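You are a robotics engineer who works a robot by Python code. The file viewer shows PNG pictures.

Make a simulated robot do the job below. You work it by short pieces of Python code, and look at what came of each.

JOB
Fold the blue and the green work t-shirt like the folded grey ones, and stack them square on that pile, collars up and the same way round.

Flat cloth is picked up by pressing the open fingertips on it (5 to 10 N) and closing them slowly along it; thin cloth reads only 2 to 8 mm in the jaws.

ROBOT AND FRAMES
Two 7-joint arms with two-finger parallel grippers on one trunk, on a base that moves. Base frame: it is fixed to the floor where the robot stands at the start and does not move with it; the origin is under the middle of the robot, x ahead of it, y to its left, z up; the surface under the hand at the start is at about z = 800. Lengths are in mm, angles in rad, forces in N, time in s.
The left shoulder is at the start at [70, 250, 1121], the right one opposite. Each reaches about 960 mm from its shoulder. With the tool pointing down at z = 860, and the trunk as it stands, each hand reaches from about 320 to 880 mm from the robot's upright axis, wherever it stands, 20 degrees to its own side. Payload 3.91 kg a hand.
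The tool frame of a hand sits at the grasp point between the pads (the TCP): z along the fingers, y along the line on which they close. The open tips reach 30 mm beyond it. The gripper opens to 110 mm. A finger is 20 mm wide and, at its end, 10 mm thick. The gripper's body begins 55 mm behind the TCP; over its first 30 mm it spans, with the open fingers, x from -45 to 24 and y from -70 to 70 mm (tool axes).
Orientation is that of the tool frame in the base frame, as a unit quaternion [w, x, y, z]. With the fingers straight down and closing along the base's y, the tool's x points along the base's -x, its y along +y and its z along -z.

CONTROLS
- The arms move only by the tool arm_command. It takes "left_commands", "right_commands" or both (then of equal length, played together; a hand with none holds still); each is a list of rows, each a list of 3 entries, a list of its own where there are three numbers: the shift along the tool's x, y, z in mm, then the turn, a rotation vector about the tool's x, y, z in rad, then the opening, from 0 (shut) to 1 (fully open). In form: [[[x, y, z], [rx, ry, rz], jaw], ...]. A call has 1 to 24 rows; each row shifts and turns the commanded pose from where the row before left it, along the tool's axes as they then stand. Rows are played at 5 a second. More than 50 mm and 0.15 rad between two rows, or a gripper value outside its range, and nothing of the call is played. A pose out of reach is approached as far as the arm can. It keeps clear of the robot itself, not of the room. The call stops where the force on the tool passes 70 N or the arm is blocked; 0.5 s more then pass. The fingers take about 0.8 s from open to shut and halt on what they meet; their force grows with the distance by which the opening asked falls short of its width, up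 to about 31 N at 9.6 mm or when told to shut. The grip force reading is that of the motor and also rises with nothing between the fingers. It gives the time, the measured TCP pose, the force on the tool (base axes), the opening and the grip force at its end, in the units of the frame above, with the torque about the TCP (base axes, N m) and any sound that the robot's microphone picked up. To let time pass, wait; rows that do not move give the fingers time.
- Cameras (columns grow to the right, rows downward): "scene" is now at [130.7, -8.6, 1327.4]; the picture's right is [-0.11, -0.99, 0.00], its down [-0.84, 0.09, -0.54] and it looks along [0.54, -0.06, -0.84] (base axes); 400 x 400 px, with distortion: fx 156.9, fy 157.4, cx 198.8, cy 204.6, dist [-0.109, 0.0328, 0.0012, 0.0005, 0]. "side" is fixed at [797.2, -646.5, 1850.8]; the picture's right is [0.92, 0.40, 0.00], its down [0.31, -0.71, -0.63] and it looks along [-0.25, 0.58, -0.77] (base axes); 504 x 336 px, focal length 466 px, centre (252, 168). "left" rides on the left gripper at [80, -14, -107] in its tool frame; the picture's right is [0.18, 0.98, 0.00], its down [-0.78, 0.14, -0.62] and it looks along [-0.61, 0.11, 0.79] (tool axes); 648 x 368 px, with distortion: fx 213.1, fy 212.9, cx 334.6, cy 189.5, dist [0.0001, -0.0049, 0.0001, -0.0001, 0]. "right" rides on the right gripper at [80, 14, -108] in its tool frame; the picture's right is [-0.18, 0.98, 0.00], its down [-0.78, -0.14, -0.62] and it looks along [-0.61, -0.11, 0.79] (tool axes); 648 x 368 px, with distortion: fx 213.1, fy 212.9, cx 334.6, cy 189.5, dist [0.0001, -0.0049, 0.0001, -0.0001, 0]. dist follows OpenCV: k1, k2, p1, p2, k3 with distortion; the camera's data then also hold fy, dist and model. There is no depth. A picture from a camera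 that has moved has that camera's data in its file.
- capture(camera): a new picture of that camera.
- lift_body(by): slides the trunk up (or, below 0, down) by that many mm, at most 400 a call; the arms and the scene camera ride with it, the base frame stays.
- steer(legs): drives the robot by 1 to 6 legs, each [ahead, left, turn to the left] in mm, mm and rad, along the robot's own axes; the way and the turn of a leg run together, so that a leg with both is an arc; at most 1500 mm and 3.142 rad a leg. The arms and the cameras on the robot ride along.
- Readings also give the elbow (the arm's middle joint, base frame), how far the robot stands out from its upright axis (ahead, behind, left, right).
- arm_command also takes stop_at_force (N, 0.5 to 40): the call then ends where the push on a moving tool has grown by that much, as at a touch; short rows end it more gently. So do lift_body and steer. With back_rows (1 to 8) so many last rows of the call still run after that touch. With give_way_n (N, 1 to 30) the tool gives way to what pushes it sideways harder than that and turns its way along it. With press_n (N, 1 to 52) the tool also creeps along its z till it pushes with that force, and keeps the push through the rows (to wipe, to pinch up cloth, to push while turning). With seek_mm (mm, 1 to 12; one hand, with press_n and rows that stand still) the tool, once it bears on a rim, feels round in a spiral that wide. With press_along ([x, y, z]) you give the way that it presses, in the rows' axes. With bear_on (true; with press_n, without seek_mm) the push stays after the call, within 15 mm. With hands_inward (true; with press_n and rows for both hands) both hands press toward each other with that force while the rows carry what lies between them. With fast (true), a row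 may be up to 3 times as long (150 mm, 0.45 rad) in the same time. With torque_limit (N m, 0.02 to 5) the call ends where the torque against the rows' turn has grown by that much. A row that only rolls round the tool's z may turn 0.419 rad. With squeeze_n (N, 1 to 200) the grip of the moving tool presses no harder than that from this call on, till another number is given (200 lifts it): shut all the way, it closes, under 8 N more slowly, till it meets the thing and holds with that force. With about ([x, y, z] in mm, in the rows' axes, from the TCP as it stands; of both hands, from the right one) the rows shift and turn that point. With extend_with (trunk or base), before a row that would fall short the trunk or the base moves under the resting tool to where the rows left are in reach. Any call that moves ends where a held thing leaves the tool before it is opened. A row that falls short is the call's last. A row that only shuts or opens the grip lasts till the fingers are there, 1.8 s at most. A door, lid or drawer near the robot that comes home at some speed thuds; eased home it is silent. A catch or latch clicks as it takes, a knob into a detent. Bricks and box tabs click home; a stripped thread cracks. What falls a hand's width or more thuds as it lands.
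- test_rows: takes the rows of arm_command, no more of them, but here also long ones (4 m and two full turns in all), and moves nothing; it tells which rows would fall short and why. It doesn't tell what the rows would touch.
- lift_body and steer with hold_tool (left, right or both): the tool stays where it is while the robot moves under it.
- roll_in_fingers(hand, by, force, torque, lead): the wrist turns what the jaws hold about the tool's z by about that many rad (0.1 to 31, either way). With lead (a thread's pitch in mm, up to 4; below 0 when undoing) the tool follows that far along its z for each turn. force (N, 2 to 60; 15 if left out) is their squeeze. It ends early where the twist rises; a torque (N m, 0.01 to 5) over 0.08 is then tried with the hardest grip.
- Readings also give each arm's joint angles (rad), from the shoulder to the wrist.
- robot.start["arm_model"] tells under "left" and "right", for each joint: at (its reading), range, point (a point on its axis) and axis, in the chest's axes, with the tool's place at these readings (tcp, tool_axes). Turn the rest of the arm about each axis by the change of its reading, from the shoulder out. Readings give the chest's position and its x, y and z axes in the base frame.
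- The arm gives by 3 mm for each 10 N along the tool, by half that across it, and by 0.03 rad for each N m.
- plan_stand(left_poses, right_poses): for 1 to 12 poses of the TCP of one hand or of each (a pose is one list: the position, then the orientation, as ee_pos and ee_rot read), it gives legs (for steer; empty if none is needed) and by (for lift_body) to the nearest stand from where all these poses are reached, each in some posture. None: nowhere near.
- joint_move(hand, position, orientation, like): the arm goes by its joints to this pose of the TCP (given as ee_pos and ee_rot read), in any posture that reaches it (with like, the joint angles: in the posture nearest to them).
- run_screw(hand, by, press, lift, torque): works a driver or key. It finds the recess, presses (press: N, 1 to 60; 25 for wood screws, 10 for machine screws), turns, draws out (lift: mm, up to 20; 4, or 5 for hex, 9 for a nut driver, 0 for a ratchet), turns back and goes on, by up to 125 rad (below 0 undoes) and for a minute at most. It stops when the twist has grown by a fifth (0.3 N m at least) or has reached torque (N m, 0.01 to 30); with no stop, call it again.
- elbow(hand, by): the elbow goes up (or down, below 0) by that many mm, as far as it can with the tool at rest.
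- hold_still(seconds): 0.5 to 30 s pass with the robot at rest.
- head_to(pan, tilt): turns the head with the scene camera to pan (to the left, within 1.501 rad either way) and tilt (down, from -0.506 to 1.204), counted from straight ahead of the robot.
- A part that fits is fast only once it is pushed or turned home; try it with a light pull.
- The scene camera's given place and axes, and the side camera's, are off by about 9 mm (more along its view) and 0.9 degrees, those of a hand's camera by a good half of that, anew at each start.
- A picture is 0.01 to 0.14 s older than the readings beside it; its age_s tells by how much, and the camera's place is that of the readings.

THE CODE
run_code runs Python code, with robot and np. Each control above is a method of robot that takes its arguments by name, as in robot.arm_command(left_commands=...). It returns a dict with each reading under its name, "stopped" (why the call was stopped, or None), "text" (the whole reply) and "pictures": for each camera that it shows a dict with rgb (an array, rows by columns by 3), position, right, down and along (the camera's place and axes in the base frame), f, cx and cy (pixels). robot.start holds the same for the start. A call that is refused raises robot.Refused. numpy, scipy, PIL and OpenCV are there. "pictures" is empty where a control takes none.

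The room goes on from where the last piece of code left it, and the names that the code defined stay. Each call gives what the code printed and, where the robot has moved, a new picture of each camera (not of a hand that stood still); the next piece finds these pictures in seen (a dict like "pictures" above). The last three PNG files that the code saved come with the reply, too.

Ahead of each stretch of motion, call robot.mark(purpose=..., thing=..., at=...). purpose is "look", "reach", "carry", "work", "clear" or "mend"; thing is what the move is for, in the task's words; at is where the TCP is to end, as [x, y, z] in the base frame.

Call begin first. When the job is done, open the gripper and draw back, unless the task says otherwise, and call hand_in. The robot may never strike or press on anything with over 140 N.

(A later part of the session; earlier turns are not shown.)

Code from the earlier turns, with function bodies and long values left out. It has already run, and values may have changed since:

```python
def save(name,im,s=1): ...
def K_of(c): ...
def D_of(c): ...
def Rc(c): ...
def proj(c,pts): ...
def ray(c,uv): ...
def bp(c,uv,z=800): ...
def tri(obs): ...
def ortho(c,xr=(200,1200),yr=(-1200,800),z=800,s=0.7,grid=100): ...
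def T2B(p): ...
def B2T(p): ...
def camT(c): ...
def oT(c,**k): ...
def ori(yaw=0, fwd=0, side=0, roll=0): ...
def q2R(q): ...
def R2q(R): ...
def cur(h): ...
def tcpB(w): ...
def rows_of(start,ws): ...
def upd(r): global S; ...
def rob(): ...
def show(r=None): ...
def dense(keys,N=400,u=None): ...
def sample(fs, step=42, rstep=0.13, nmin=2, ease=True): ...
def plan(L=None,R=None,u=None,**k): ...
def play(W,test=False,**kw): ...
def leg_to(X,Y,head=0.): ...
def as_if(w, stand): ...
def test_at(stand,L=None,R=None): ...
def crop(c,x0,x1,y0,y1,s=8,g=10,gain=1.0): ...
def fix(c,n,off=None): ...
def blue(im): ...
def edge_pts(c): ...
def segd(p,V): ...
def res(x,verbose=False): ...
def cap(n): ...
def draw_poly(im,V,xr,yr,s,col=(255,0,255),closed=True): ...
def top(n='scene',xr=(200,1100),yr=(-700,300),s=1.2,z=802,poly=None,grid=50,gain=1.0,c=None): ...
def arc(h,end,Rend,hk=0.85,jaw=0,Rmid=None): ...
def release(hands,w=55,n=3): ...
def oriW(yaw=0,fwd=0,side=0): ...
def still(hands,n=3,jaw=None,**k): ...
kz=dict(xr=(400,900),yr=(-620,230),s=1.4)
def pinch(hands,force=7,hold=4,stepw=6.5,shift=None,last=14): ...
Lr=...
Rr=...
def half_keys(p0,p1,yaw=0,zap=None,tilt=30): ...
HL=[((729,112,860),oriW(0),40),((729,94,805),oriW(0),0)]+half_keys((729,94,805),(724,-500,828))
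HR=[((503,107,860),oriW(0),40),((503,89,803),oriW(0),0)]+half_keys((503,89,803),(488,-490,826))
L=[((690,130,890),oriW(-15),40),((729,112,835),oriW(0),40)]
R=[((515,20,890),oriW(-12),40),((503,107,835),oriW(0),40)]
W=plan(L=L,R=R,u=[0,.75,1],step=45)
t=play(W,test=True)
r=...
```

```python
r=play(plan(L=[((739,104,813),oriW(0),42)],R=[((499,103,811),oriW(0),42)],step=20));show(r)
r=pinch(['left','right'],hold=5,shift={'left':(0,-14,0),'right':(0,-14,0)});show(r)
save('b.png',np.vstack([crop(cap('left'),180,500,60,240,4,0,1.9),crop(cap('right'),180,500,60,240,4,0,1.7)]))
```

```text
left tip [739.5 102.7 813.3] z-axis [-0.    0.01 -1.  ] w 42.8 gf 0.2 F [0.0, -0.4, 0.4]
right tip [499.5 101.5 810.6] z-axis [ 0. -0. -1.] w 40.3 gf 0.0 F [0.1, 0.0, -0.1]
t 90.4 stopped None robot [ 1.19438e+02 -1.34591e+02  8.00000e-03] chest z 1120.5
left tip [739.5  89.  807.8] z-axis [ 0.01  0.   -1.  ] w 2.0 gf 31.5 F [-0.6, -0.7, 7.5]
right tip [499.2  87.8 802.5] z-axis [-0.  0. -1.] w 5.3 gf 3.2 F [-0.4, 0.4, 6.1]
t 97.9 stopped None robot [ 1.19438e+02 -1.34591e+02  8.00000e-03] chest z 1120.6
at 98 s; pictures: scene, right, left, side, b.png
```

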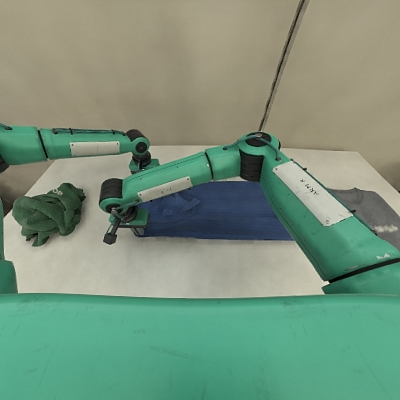

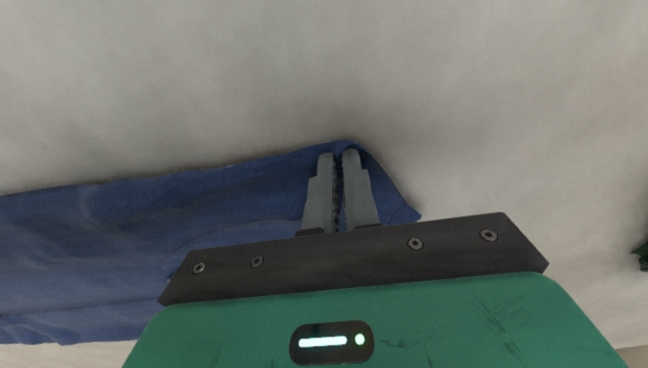

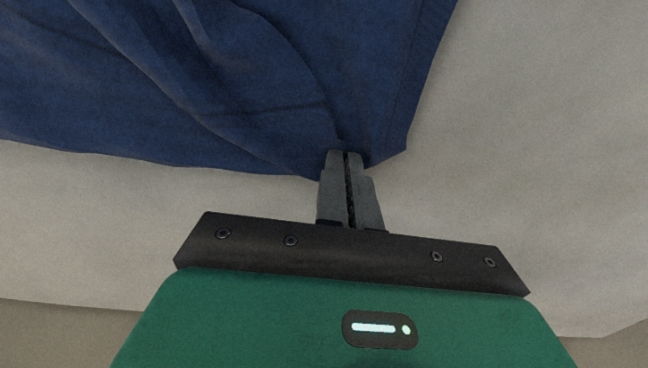

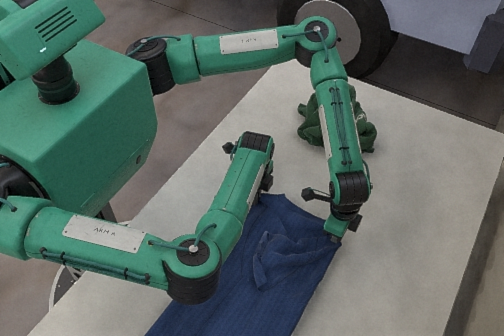

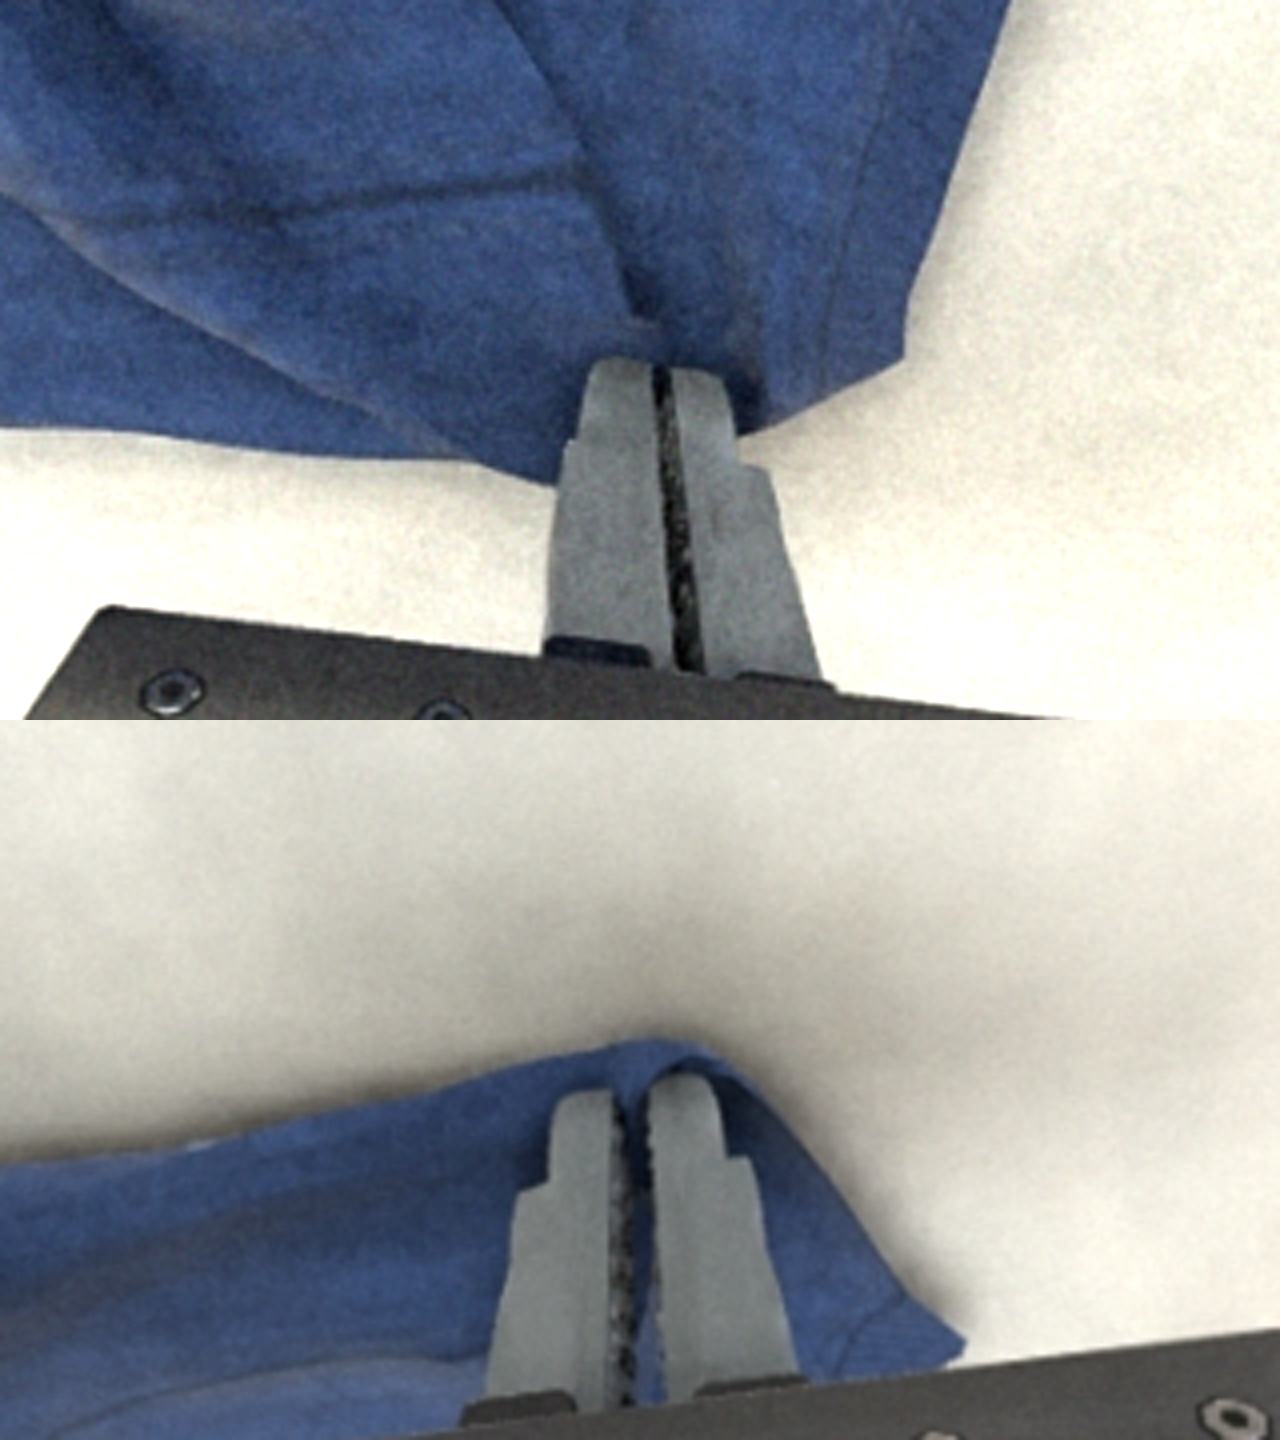

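```python
rows=[[[0,0,0],[0,0,0],j] for j in (0.07,0.0,0.0)]
r=upd(robot.arm_command(right_commands=rows));show(r)
robot.mark(purpose="work",thing="blue t-shirt, fold the collar half onto the hem",at=tcpB(((726,-502,828),oriW(0,0,30),0)))
r=play(plan(L=[((738,76,862),oriW(0),0)],R=[((498,75,858),oriW(0),0)],step=22));show(r)
save('b.png',np.vstack([crop(cap('left'),180,500,60,240,4,0,1.9),crop(cap('right'),180,500,60,240,4,0,1.7)]))
save('a.png',crop(cap('side'),200,400,150,330,5,0,1.7))
```

```text
left tip [739.5  89.  807.7] z-axis [ 0.  0. -1.] w 2.0 gf 30.9 F [-1.0, -0.8, 8.3]
right tip [499.2  87.  803.6] z-axis [-0. -0. -1.] w 2.6 gf 21.9 F [0.5, 0.0, 1.1]
t 100.0 stopped None robot [ 1.19438e+02 -1.34591e+02  8.00000e-03] chest z 1120.5
left tip [737.7  77.1 858.5] z-axis [ 0. -0. -1.] w 2.0 gf 30.8 F [0.0, 0.0, 0.1]
right tip [498.   75.3 854.3] z-axis [ 0.    0.01 -1.  ] w 2.4 gf 22.6 F [0.3, -0.1, -0.4]
t 101.3 stopped None robot [ 1.19438e+02 -1.34591e+02  8.00000e-03] chest z 1120.6
at 102 s; pictures: scene, right, left, side, b.png, a.png
```

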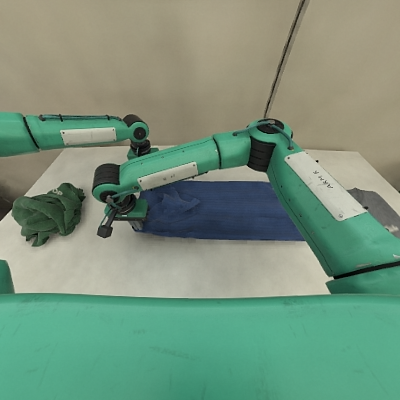

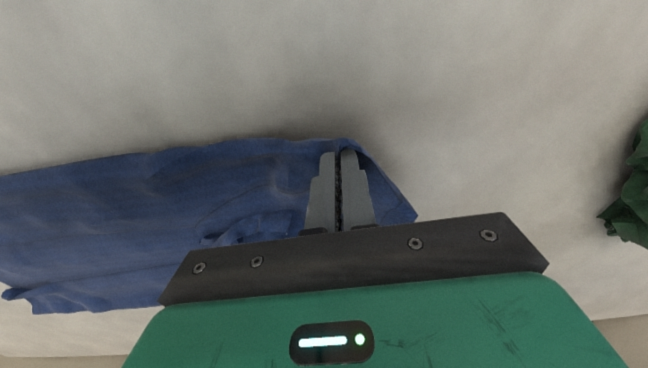

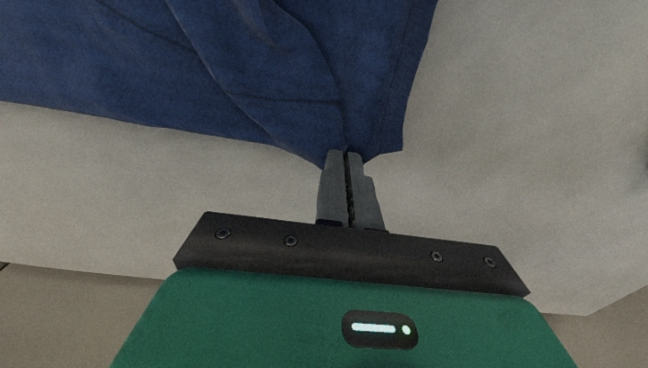

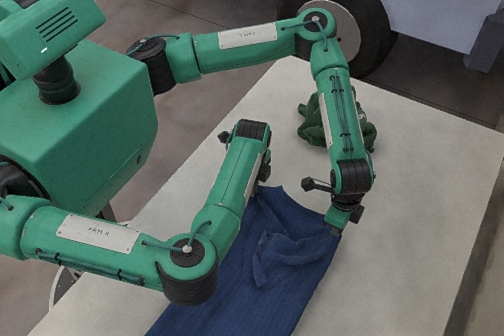

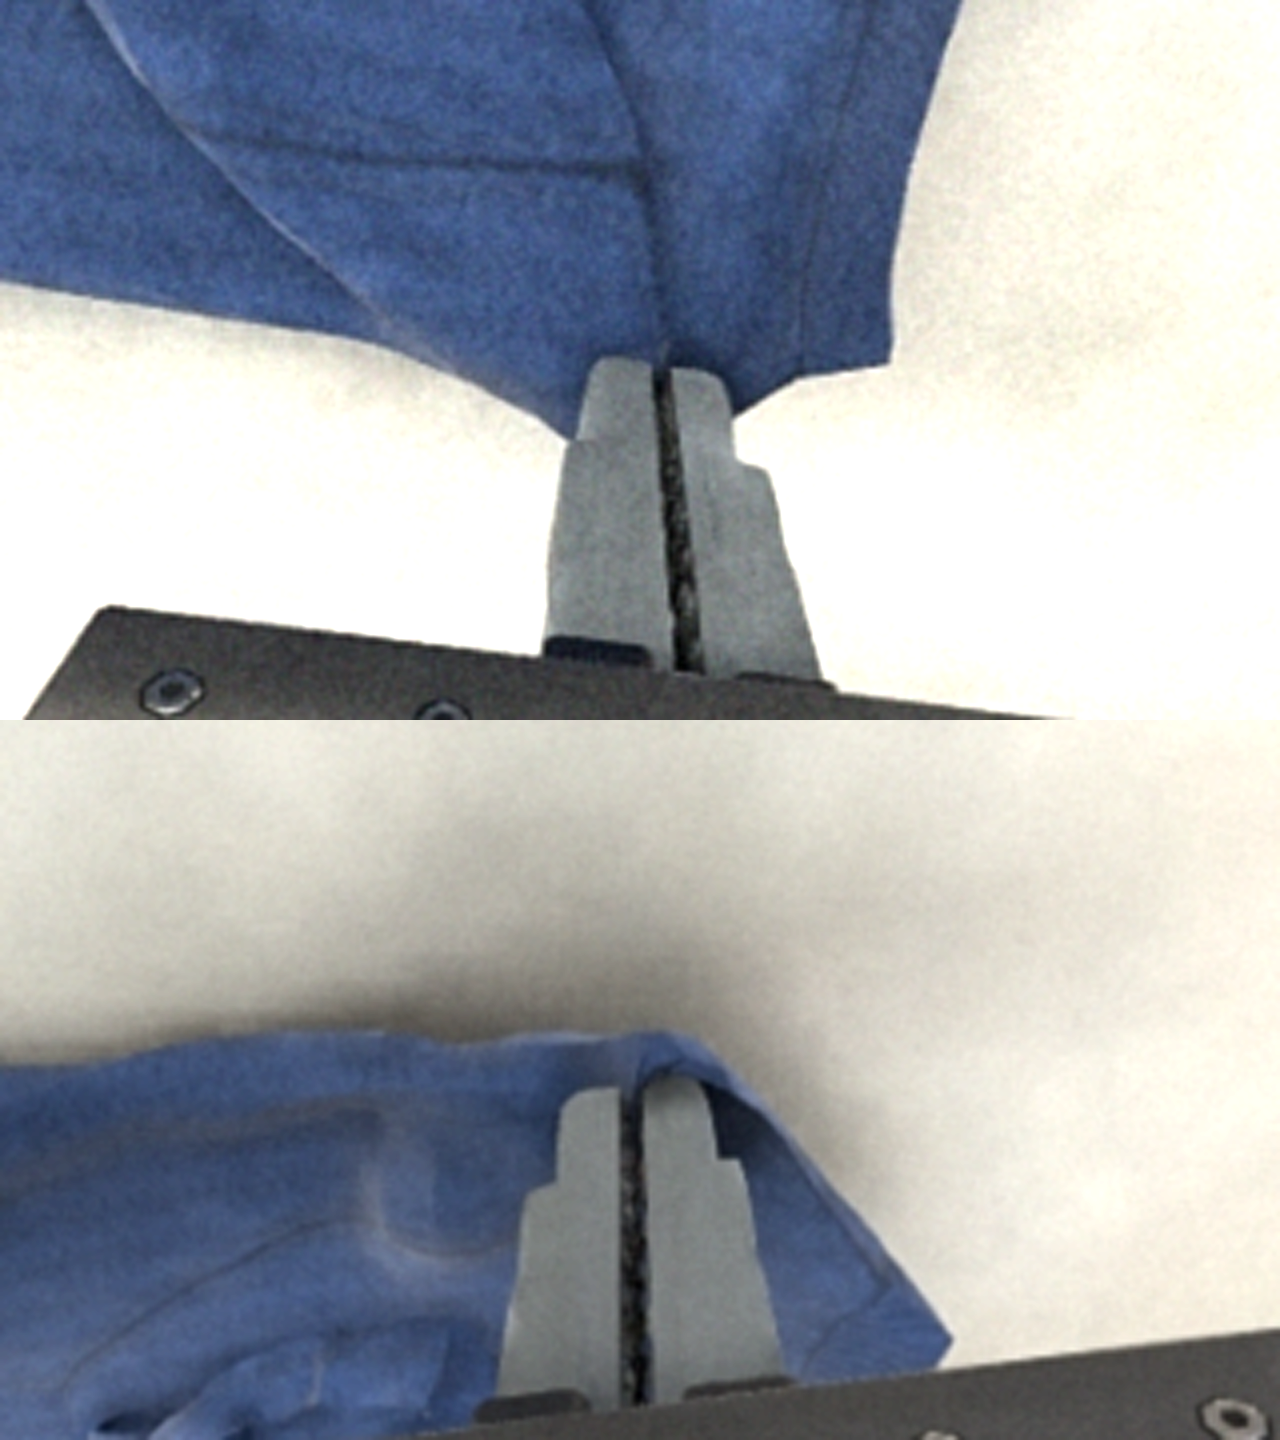

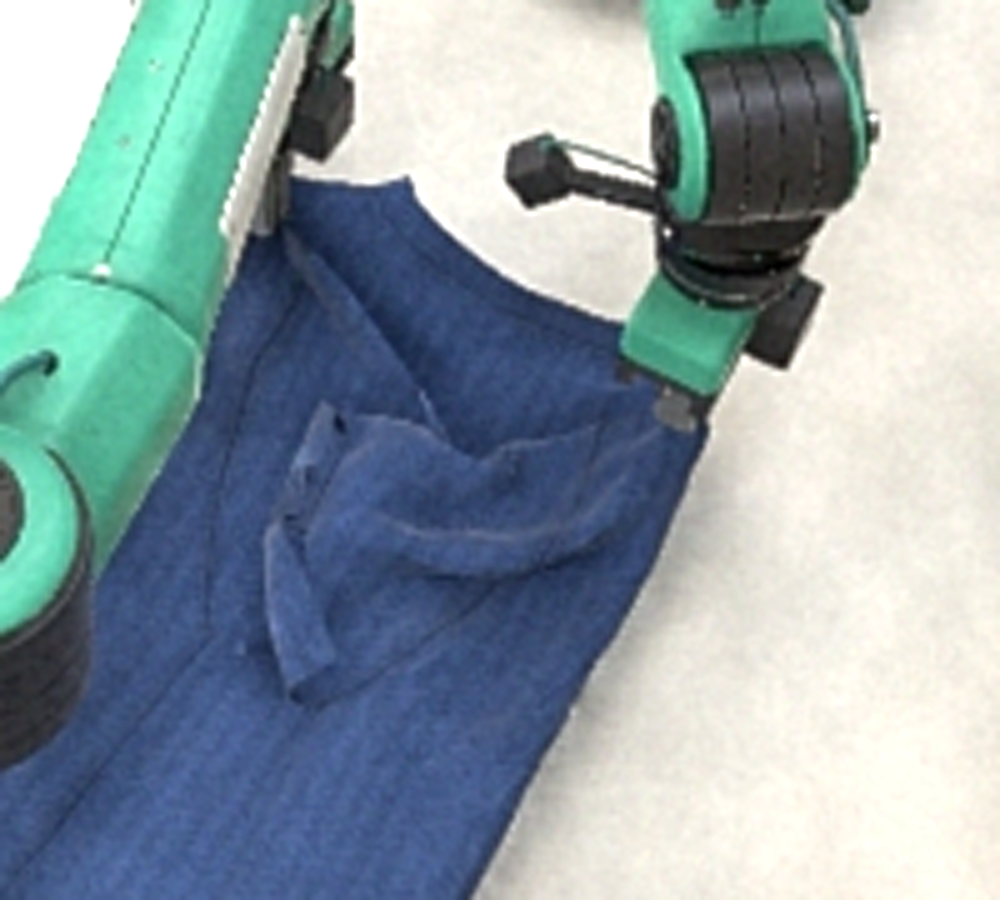

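```python
r=play(plan(L=[((736,38,938),oriW(0),0),((734,-28,1022),oriW(0),0)],R=[((497,40,935),oriW(0),0),((495,-24,1020),oriW(0),0)],u=[0,.45,1],step=32));show(r)
if not r['stopped']:
    x,y,h=rob()
    r=upd(robot.steer(legs=[leg_to(x,y-255,0)]));show(r)
    save('a.png',crop(cap('scene'),100,330,110,290,5,0,1.5))
```

```text
left tip [ 734.8  -29.5 1021.7] z-axis [-0.    0.01 -1.  ] w 2.0 gf 31.1 F [0.2, 0.1, 0.0]
right tip [ 494.6  -23.1 1019.9] z-axis [ 0. -0. -1.] w 2.4 gf 22.9 F [0.4, -0.2, -0.5]
t 104.1 stopped None robot [ 1.19438e+02 -1.34591e+02  8.00000e-03] chest z 1120.6
left tip [ 734.9 -283.9 1022.2] z-axis [-0. -0. -1.] w 2.0 gf 30.9 F [0.3, -0.1, 0.1]
right tip [ 494.9 -276.9 1019.6] z-axis [ 0.   -0.01 -1.  ] w 2.4 gf 22.8 F [0.3, 0.0, -0.3]
t 106.1 stopped None robot [ 1.19115e+02 -3.88043e+02 -3.00000e-03] chest z 1120.7
at 106 s; pictures: scene, right, left, side, a.png
```

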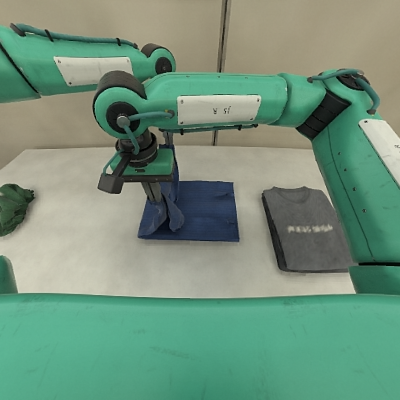

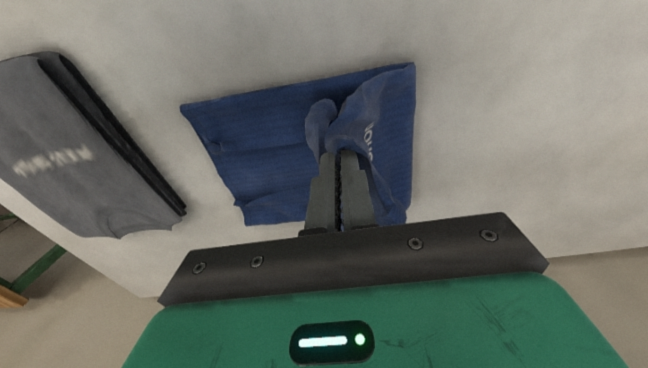

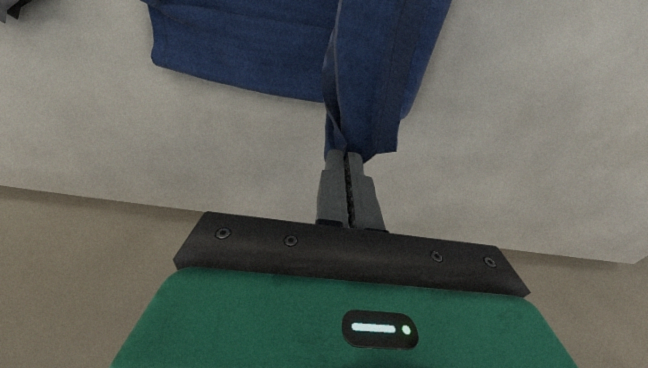

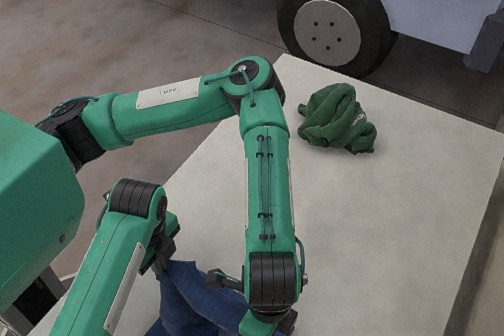

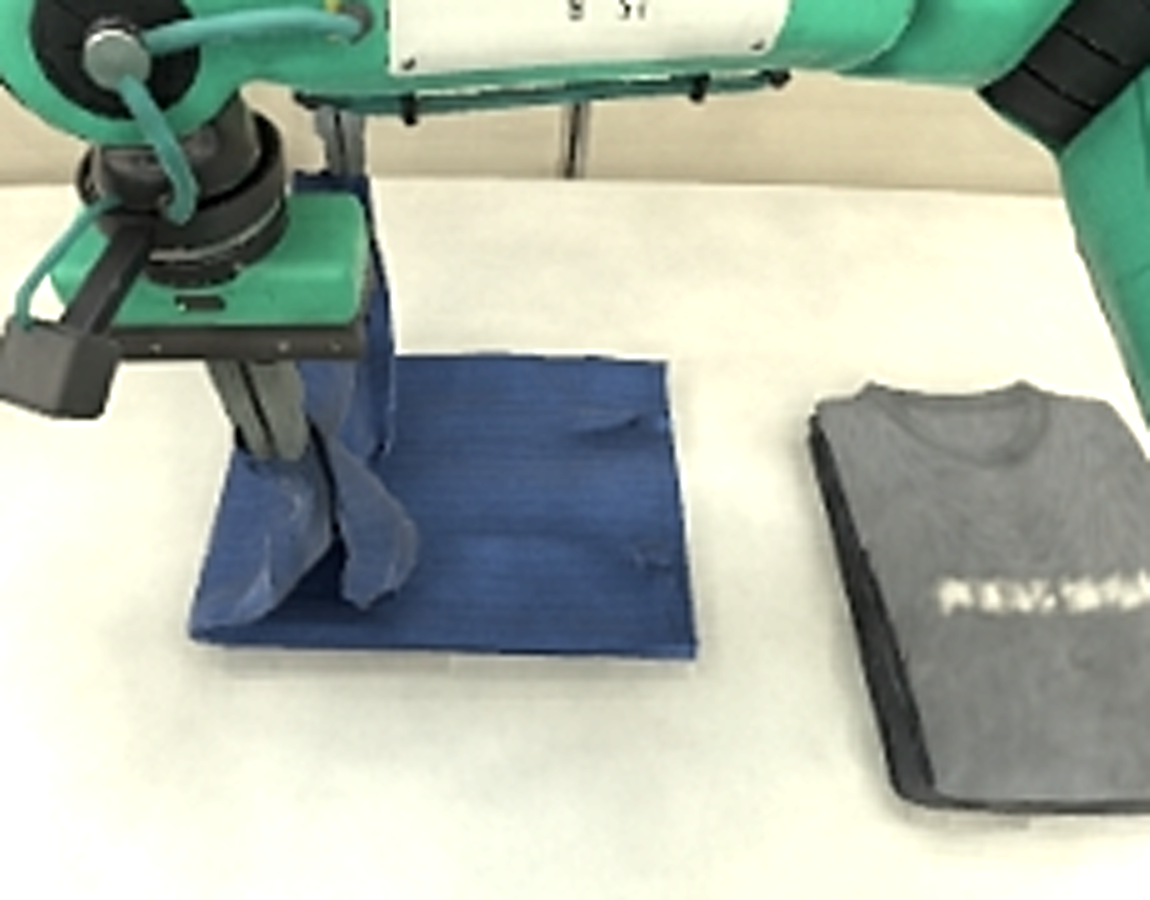

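```python
cs=cap('scene');cr=cap('right');cl=cap('left')
save('a.png',crop(cr,260,440,50,200,6,10,1.8))
save('b.png',crop(cs,130,210,170,250,12,10,1.8))
save('c.png',top(c=cs,xr=(400,850),yr=(-620,-100),s=2,gain=1.4,z=805))
```

```text
at 108 s; pictures: a.png, b.png, c.png
```

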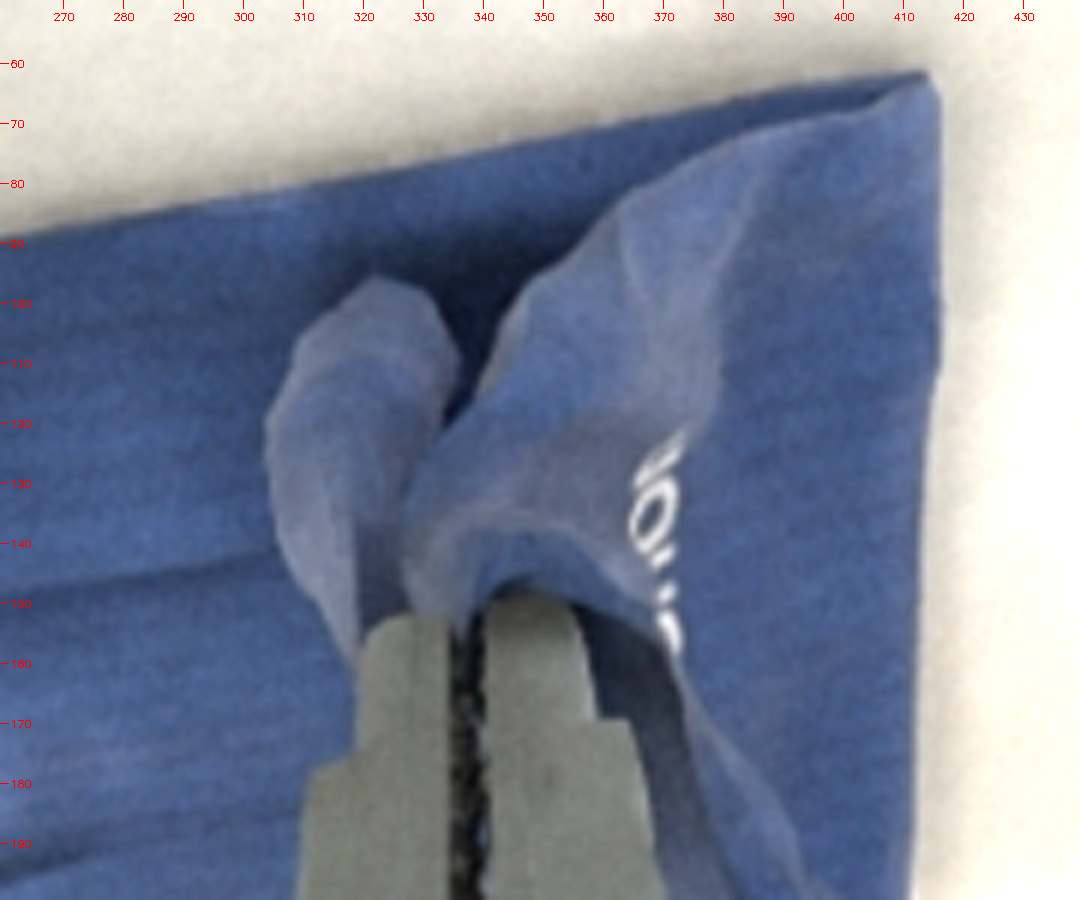

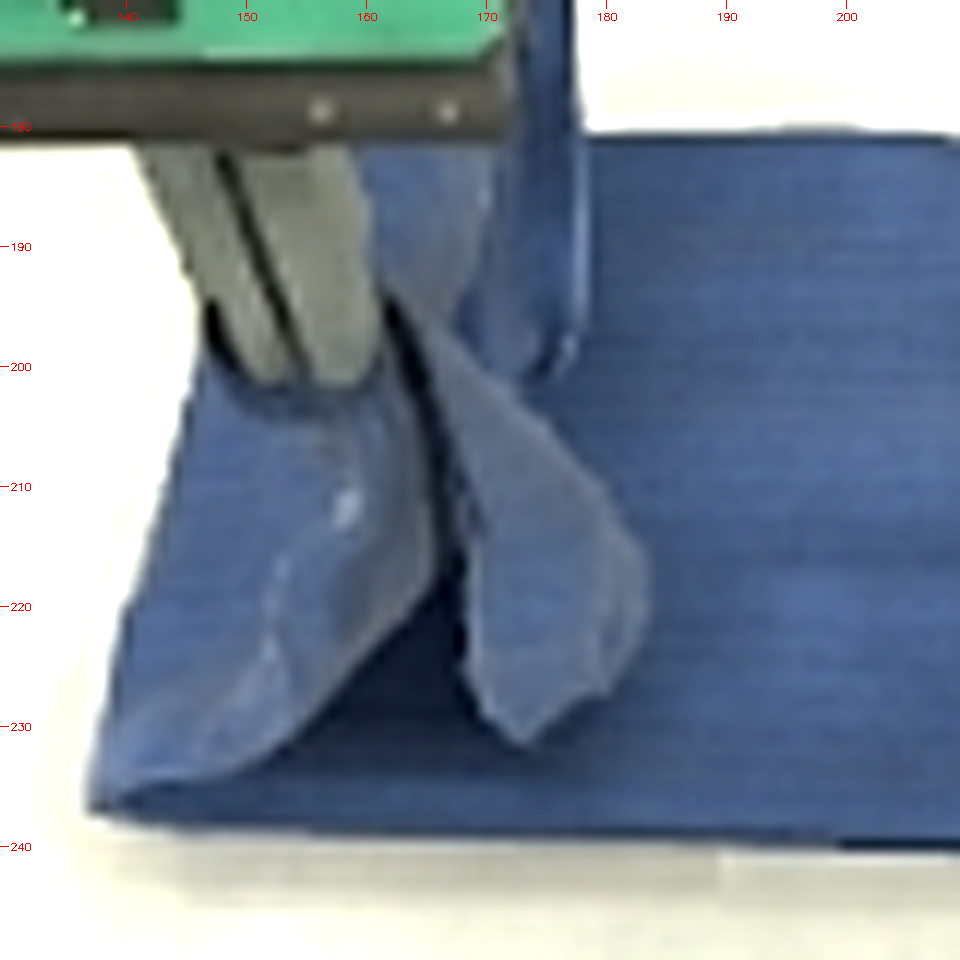

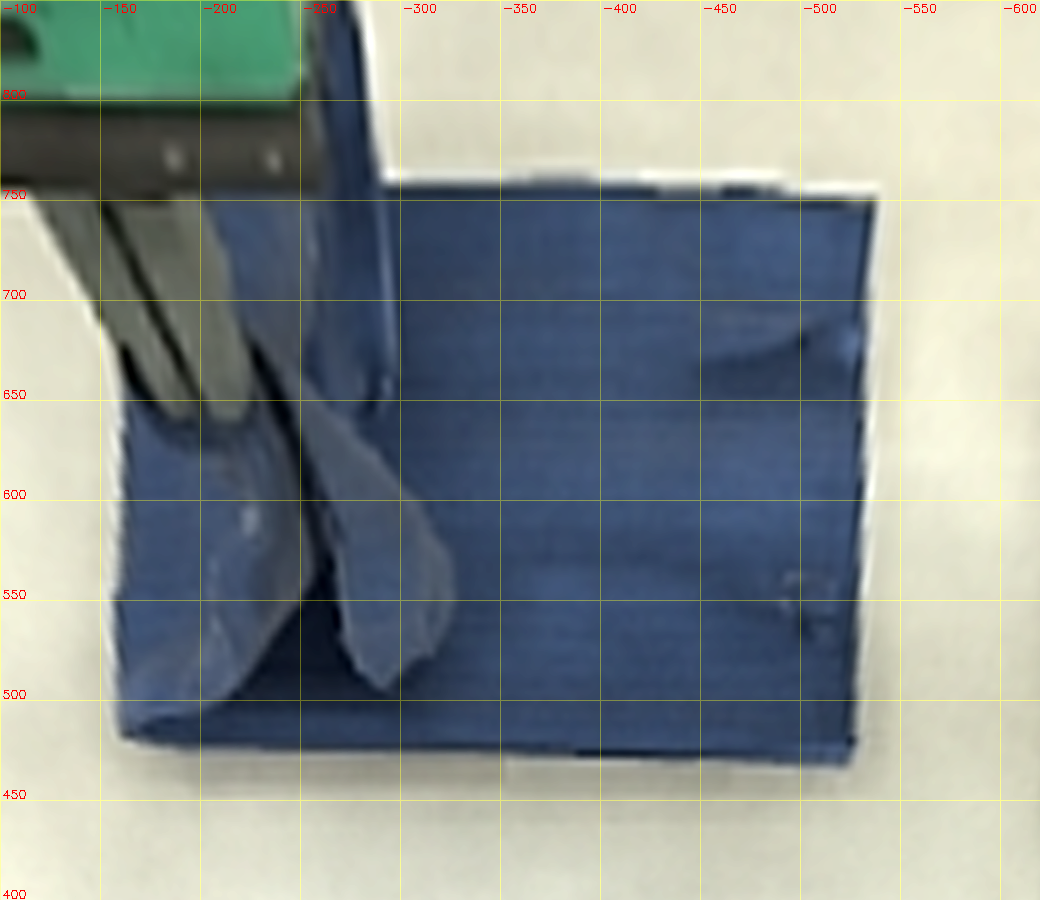

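```python
L=[((752,-360,985),oriW(0,0,8),0),((742,-432,915),oriW(0,0,20),0),((730,-482,858),oriW(0,0,28),0)]
R=[((513,-352,983),oriW(0,0,8),0),((502,-423,913),oriW(0,0,20),0),((487,-472,856),oriW(0,0,28),0)]
W=plan(L=L,R=R,u=[0,.35,.72,1],step=28)
t=play(W,test=True)
if 'short' not in t['text']:
    r=play(W);show(r)
    save('a.png',top(xr=(400,850),yr=(-620,-100),s=2,gain=1.4,z=815))
```

```text
11 rows: every row is in reach
left tip [ 730.4 -484.   857.3] z-axis [ 0.01  0.47 -0.88] w 2.0 gf 30.9 F [0.0, 0.4, -0.2]
right tip [ 486.3 -473.7  855.3] z-axis [-0.    0.47 -0.88] w 2.4 gf 23.0 F [0.6, 0.2, 0.0]
t 111.2 stopped None robot [ 1.19050e+02 -3.88353e+02 -3.00000e-03] chest z 1120.5
at 111 s; pictures: scene, right, left, side, a.png
```

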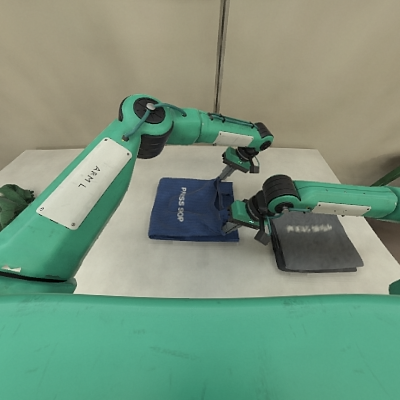

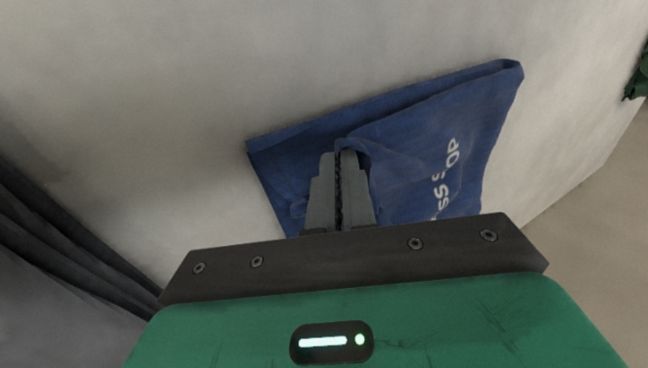

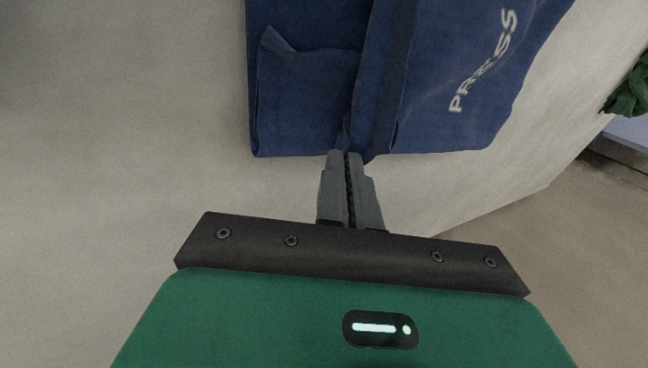

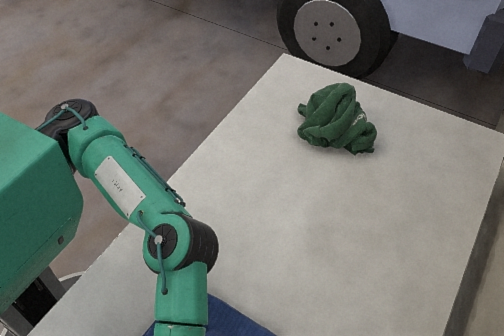

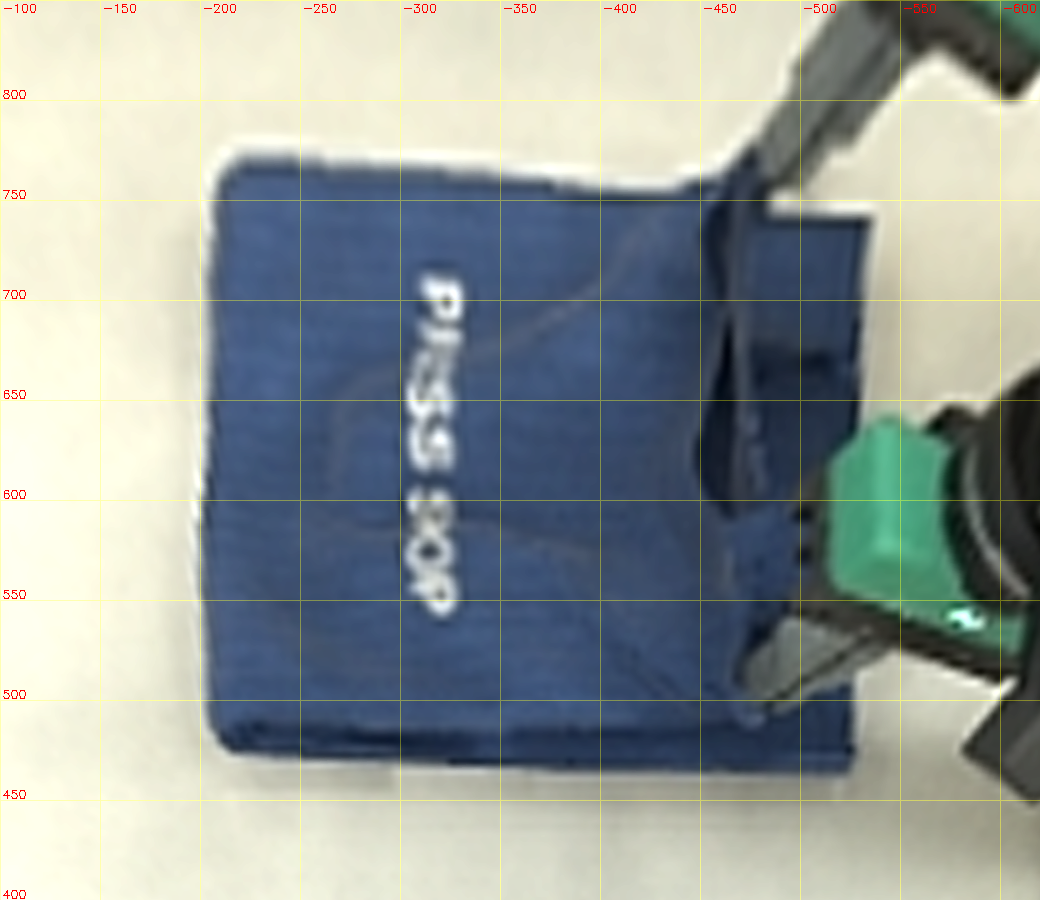

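```python
cs=cap('scene');cr=cap('right');cl=cap('left')
save('a.png',np.hstack([crop(cl,230,470,0,220,3,20,2.0),crop(cr,230,470,30,250,3,20,1.8)]))
save('b.png',crop(cs,170,260,160,250,10,10,1.8))
```

```text
at 114 s; pictures: a.png, b.png
```

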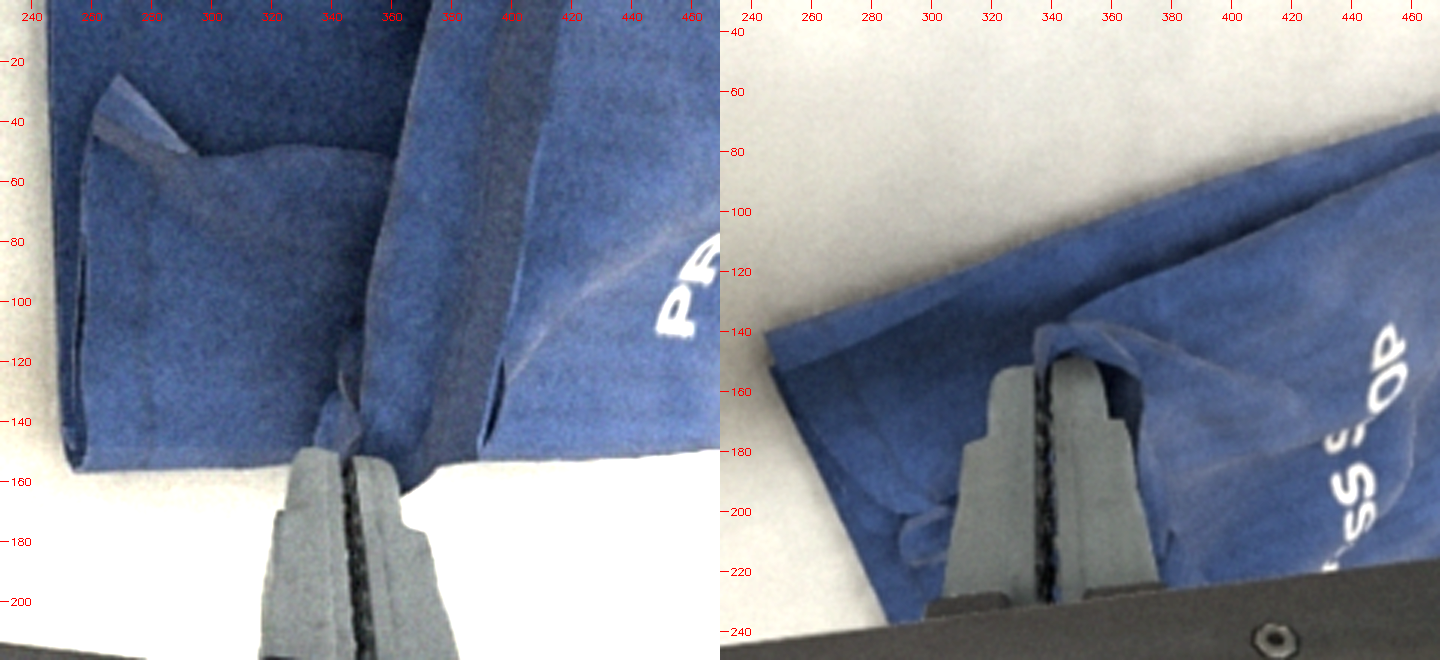

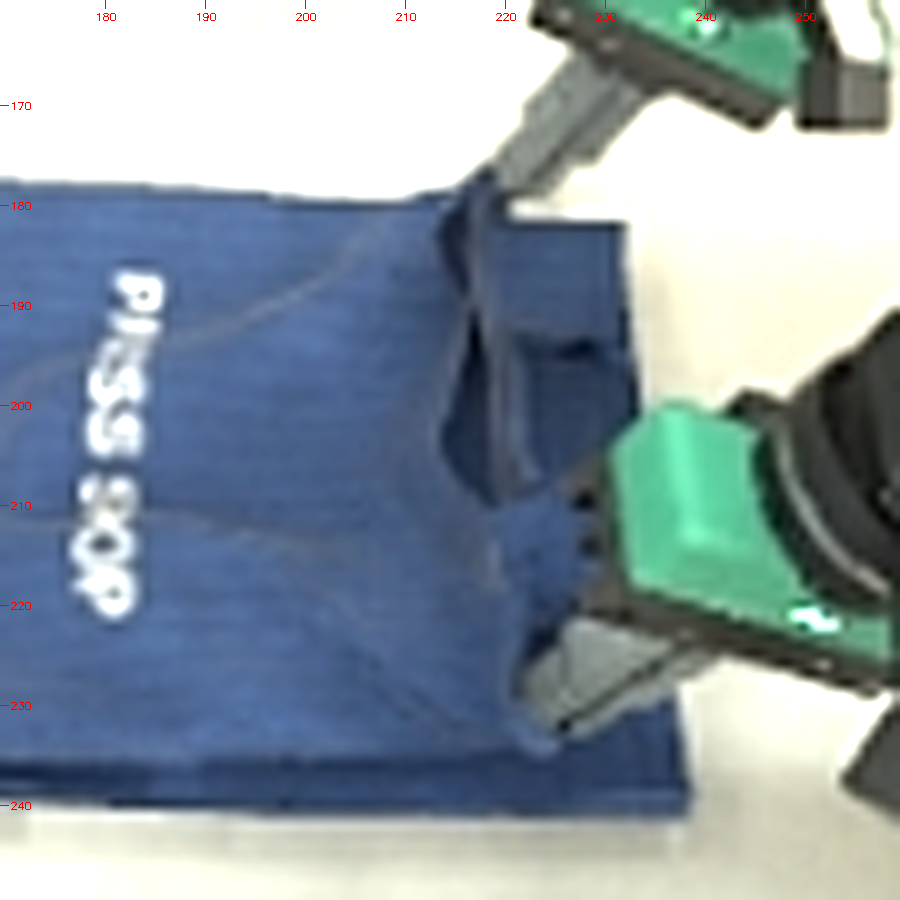

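```python
r=upd(robot.steer(legs=[leg_to(120,-510,0)],hold_tool='both'));show(r)
L=[((728,-490,836),oriW(0,0,42),0)];R=[((484,-481,834),oriW(0,0,42),0)]
W=plan(L=L,R=R,step=14,rstep=.08)
t=play(W,test=True)
if 'short' not in t['text']:
    r=play(W);show(r)
    def brush(p):
        p=np.array(p,float)
        return [(p+(0,-2,1),oriW(0,0,42),14),(p+(0,-8,3),oriW(0,0,38),28),(p+(0,-22,1),oriW(0,0,31),32),(p+(0,-40,0),oriW(0,0,24),32),(p+(0,-56,4),oriW(0,0,17),32),(p+(0,-62,20),oriW(0,0,10),40),(p+(0,-52,38),oriW(0,0,4),55),(p+(0,-30,48),oriW(0,0,0),70)]
    robot.mark(purpose="clear",thing="blue t-shirt, shoulders",at=tcpB(brush(L[0][0])[-1]))
    r=play({'left':brush(L[0][0]),'right':brush(R[0][0])});show(r)
    save('a.png',top(xr=(400,850),yr=(-650,-130),s=2,gain=1.4,z=815))
    cr=cap('right');cl=cap('left')
    save('b.png',np.hstack([crop(cl,230,550,0,240,2,20,2.0),crop(cr,230,550,0,240,2,20,1.8)]))
```

```text
left tip [ 729.8 -483.7  856.9] z-axis [ 0.    0.47 -0.88] w 2.0 gf 31.4 F [-0.2, 0.3, -0.4]
right tip [ 486.1 -473.3  855.7] z-axis [-0.    0.47 -0.88] w 2.4 gf 22.7 F [0.6, 0.1, 0.0]
t 116.9 stopped None robot [ 1.19698e+02 -5.09351e+02  4.00000e-03] chest z 1120.7
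5 rows: every row is in reach
left tip [ 728.4 -490.5  835.9] z-axis [ 0.    0.67 -0.74] w 2.0 gf 31.6 F [0.1, 0.4, -0.2]
right tip [ 484.6 -481.3  834. ] z-axis [ 0.    0.67 -0.74] w 2.4 gf 22.2 F [0.5, 0.0, 0.5]
t 118.5 stopped None robot [ 1.19686e+02 -5.09252e+02  4.00000e-03] chest z 1120.8
left tip [ 727.9 -520.   883.8] z-axis [-0. -0. -1.] w 69.9 gf 0.0 F [0.3, -0.1, 0.3]
right tip [ 483.9 -511.6  882.5] z-axis [-0.   -0.01 -1.  ] w 69.9 gf 0.1 F [0.2, -0.3, -0.2]
t 120.8 stopped None robot [ 1.19698e+02 -5.09351e+02  4.00000e-03] chest z 1121.3
at 121 s; pictures: scene, right, left, side, a.png, b.png
```

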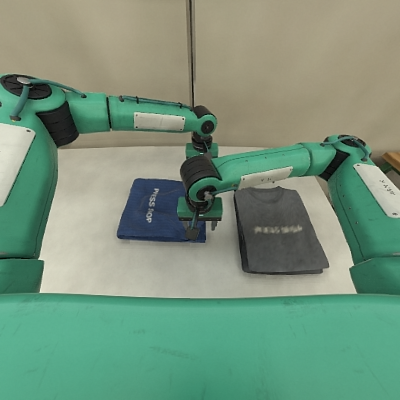

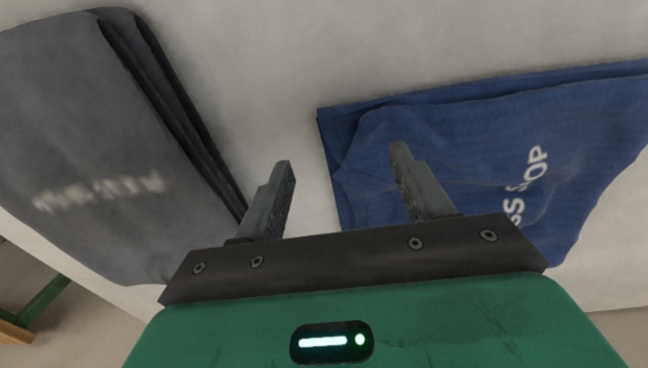

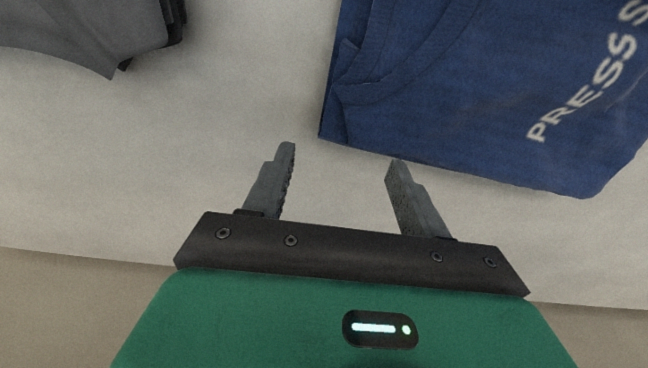

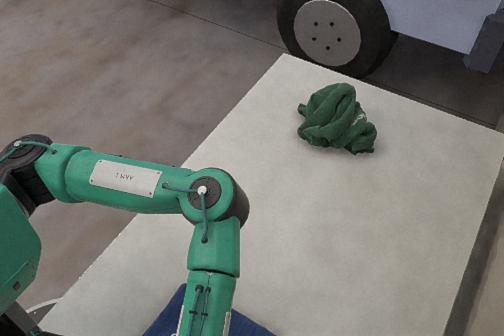

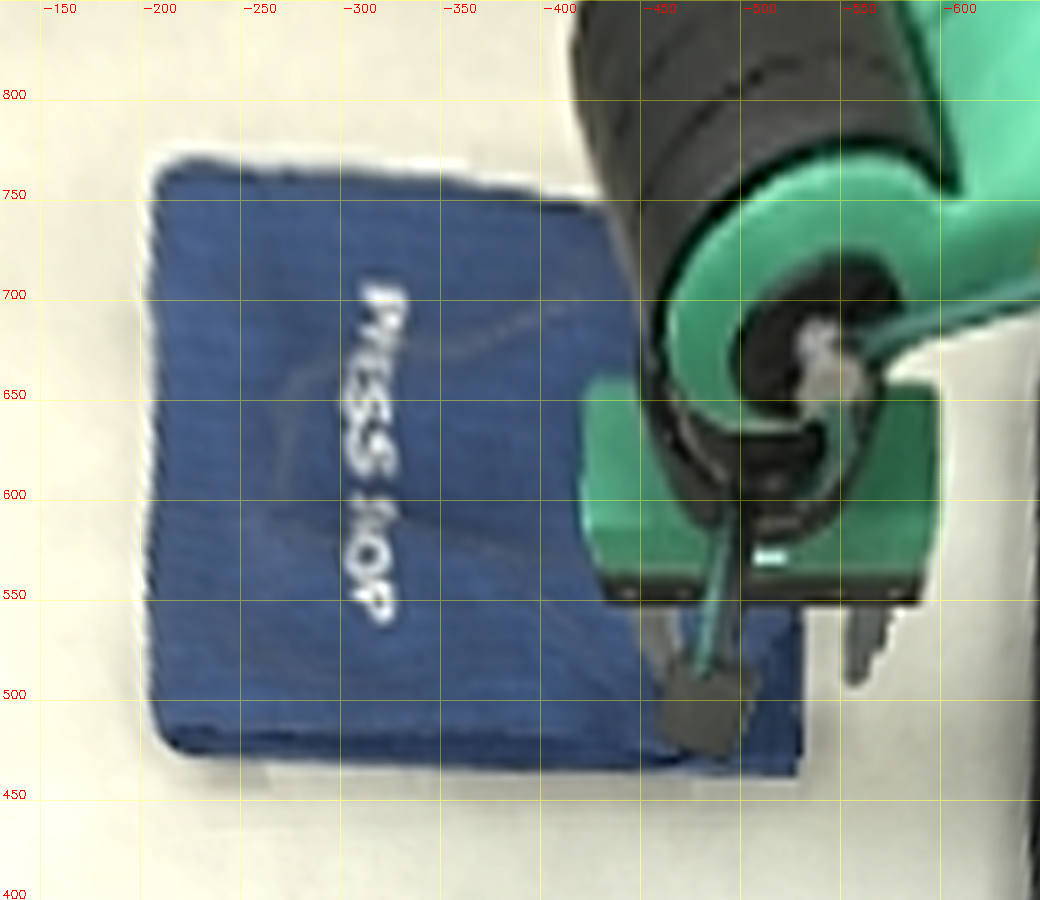

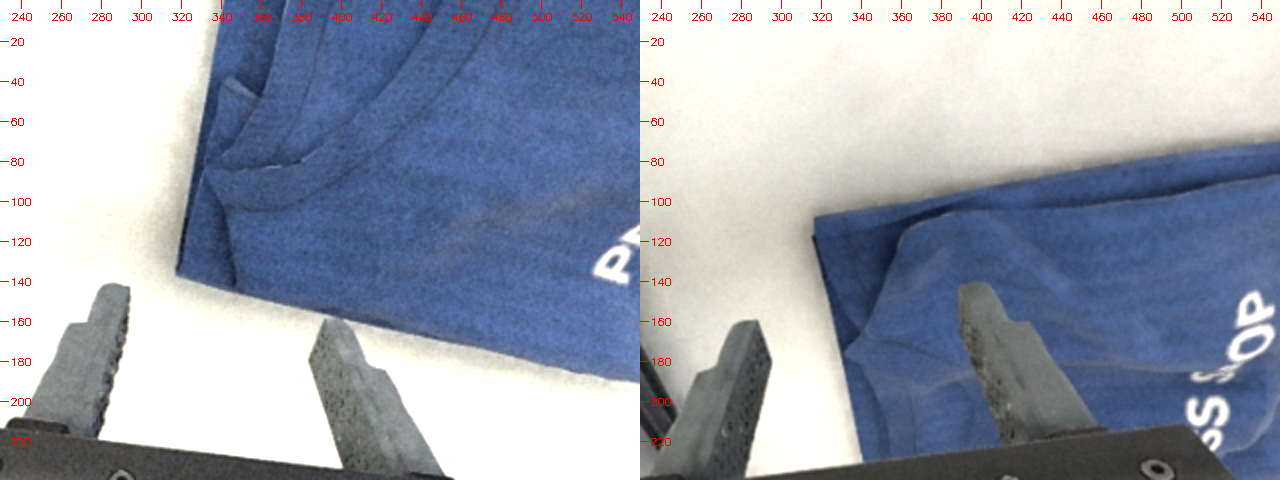

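```python
save('a.png',np.hstack([top(c=cl,xr=(600,800),yr=(-580,-380),s=3,grid=20,gain=1.8,z=812),top(c=cr,xr=(430,630),yr=(-580,-380),s=3,grid=20,gain=1.7,z=812)]))
cs=cap('scene');C_pile1=cs
save('b.png',top(c=cs,xr=(300,760),yr=(-1000,-580),s=2,z=838,gain=1.3))
# pile height from the collar point seen by two cameras
save('c.png',np.hstack([crop(cl,70,200,10,100,5,10,1.6),crop(cs,230,310,175,231,8,10,1.6)[:448].tolist() and np.pad(crop(cs,230,310,175,231,8,10,1.6),((0,2),(0,0),(0,0)))]))
```

```text
at 121 s; pictures: a.png, b.png, c.png
```

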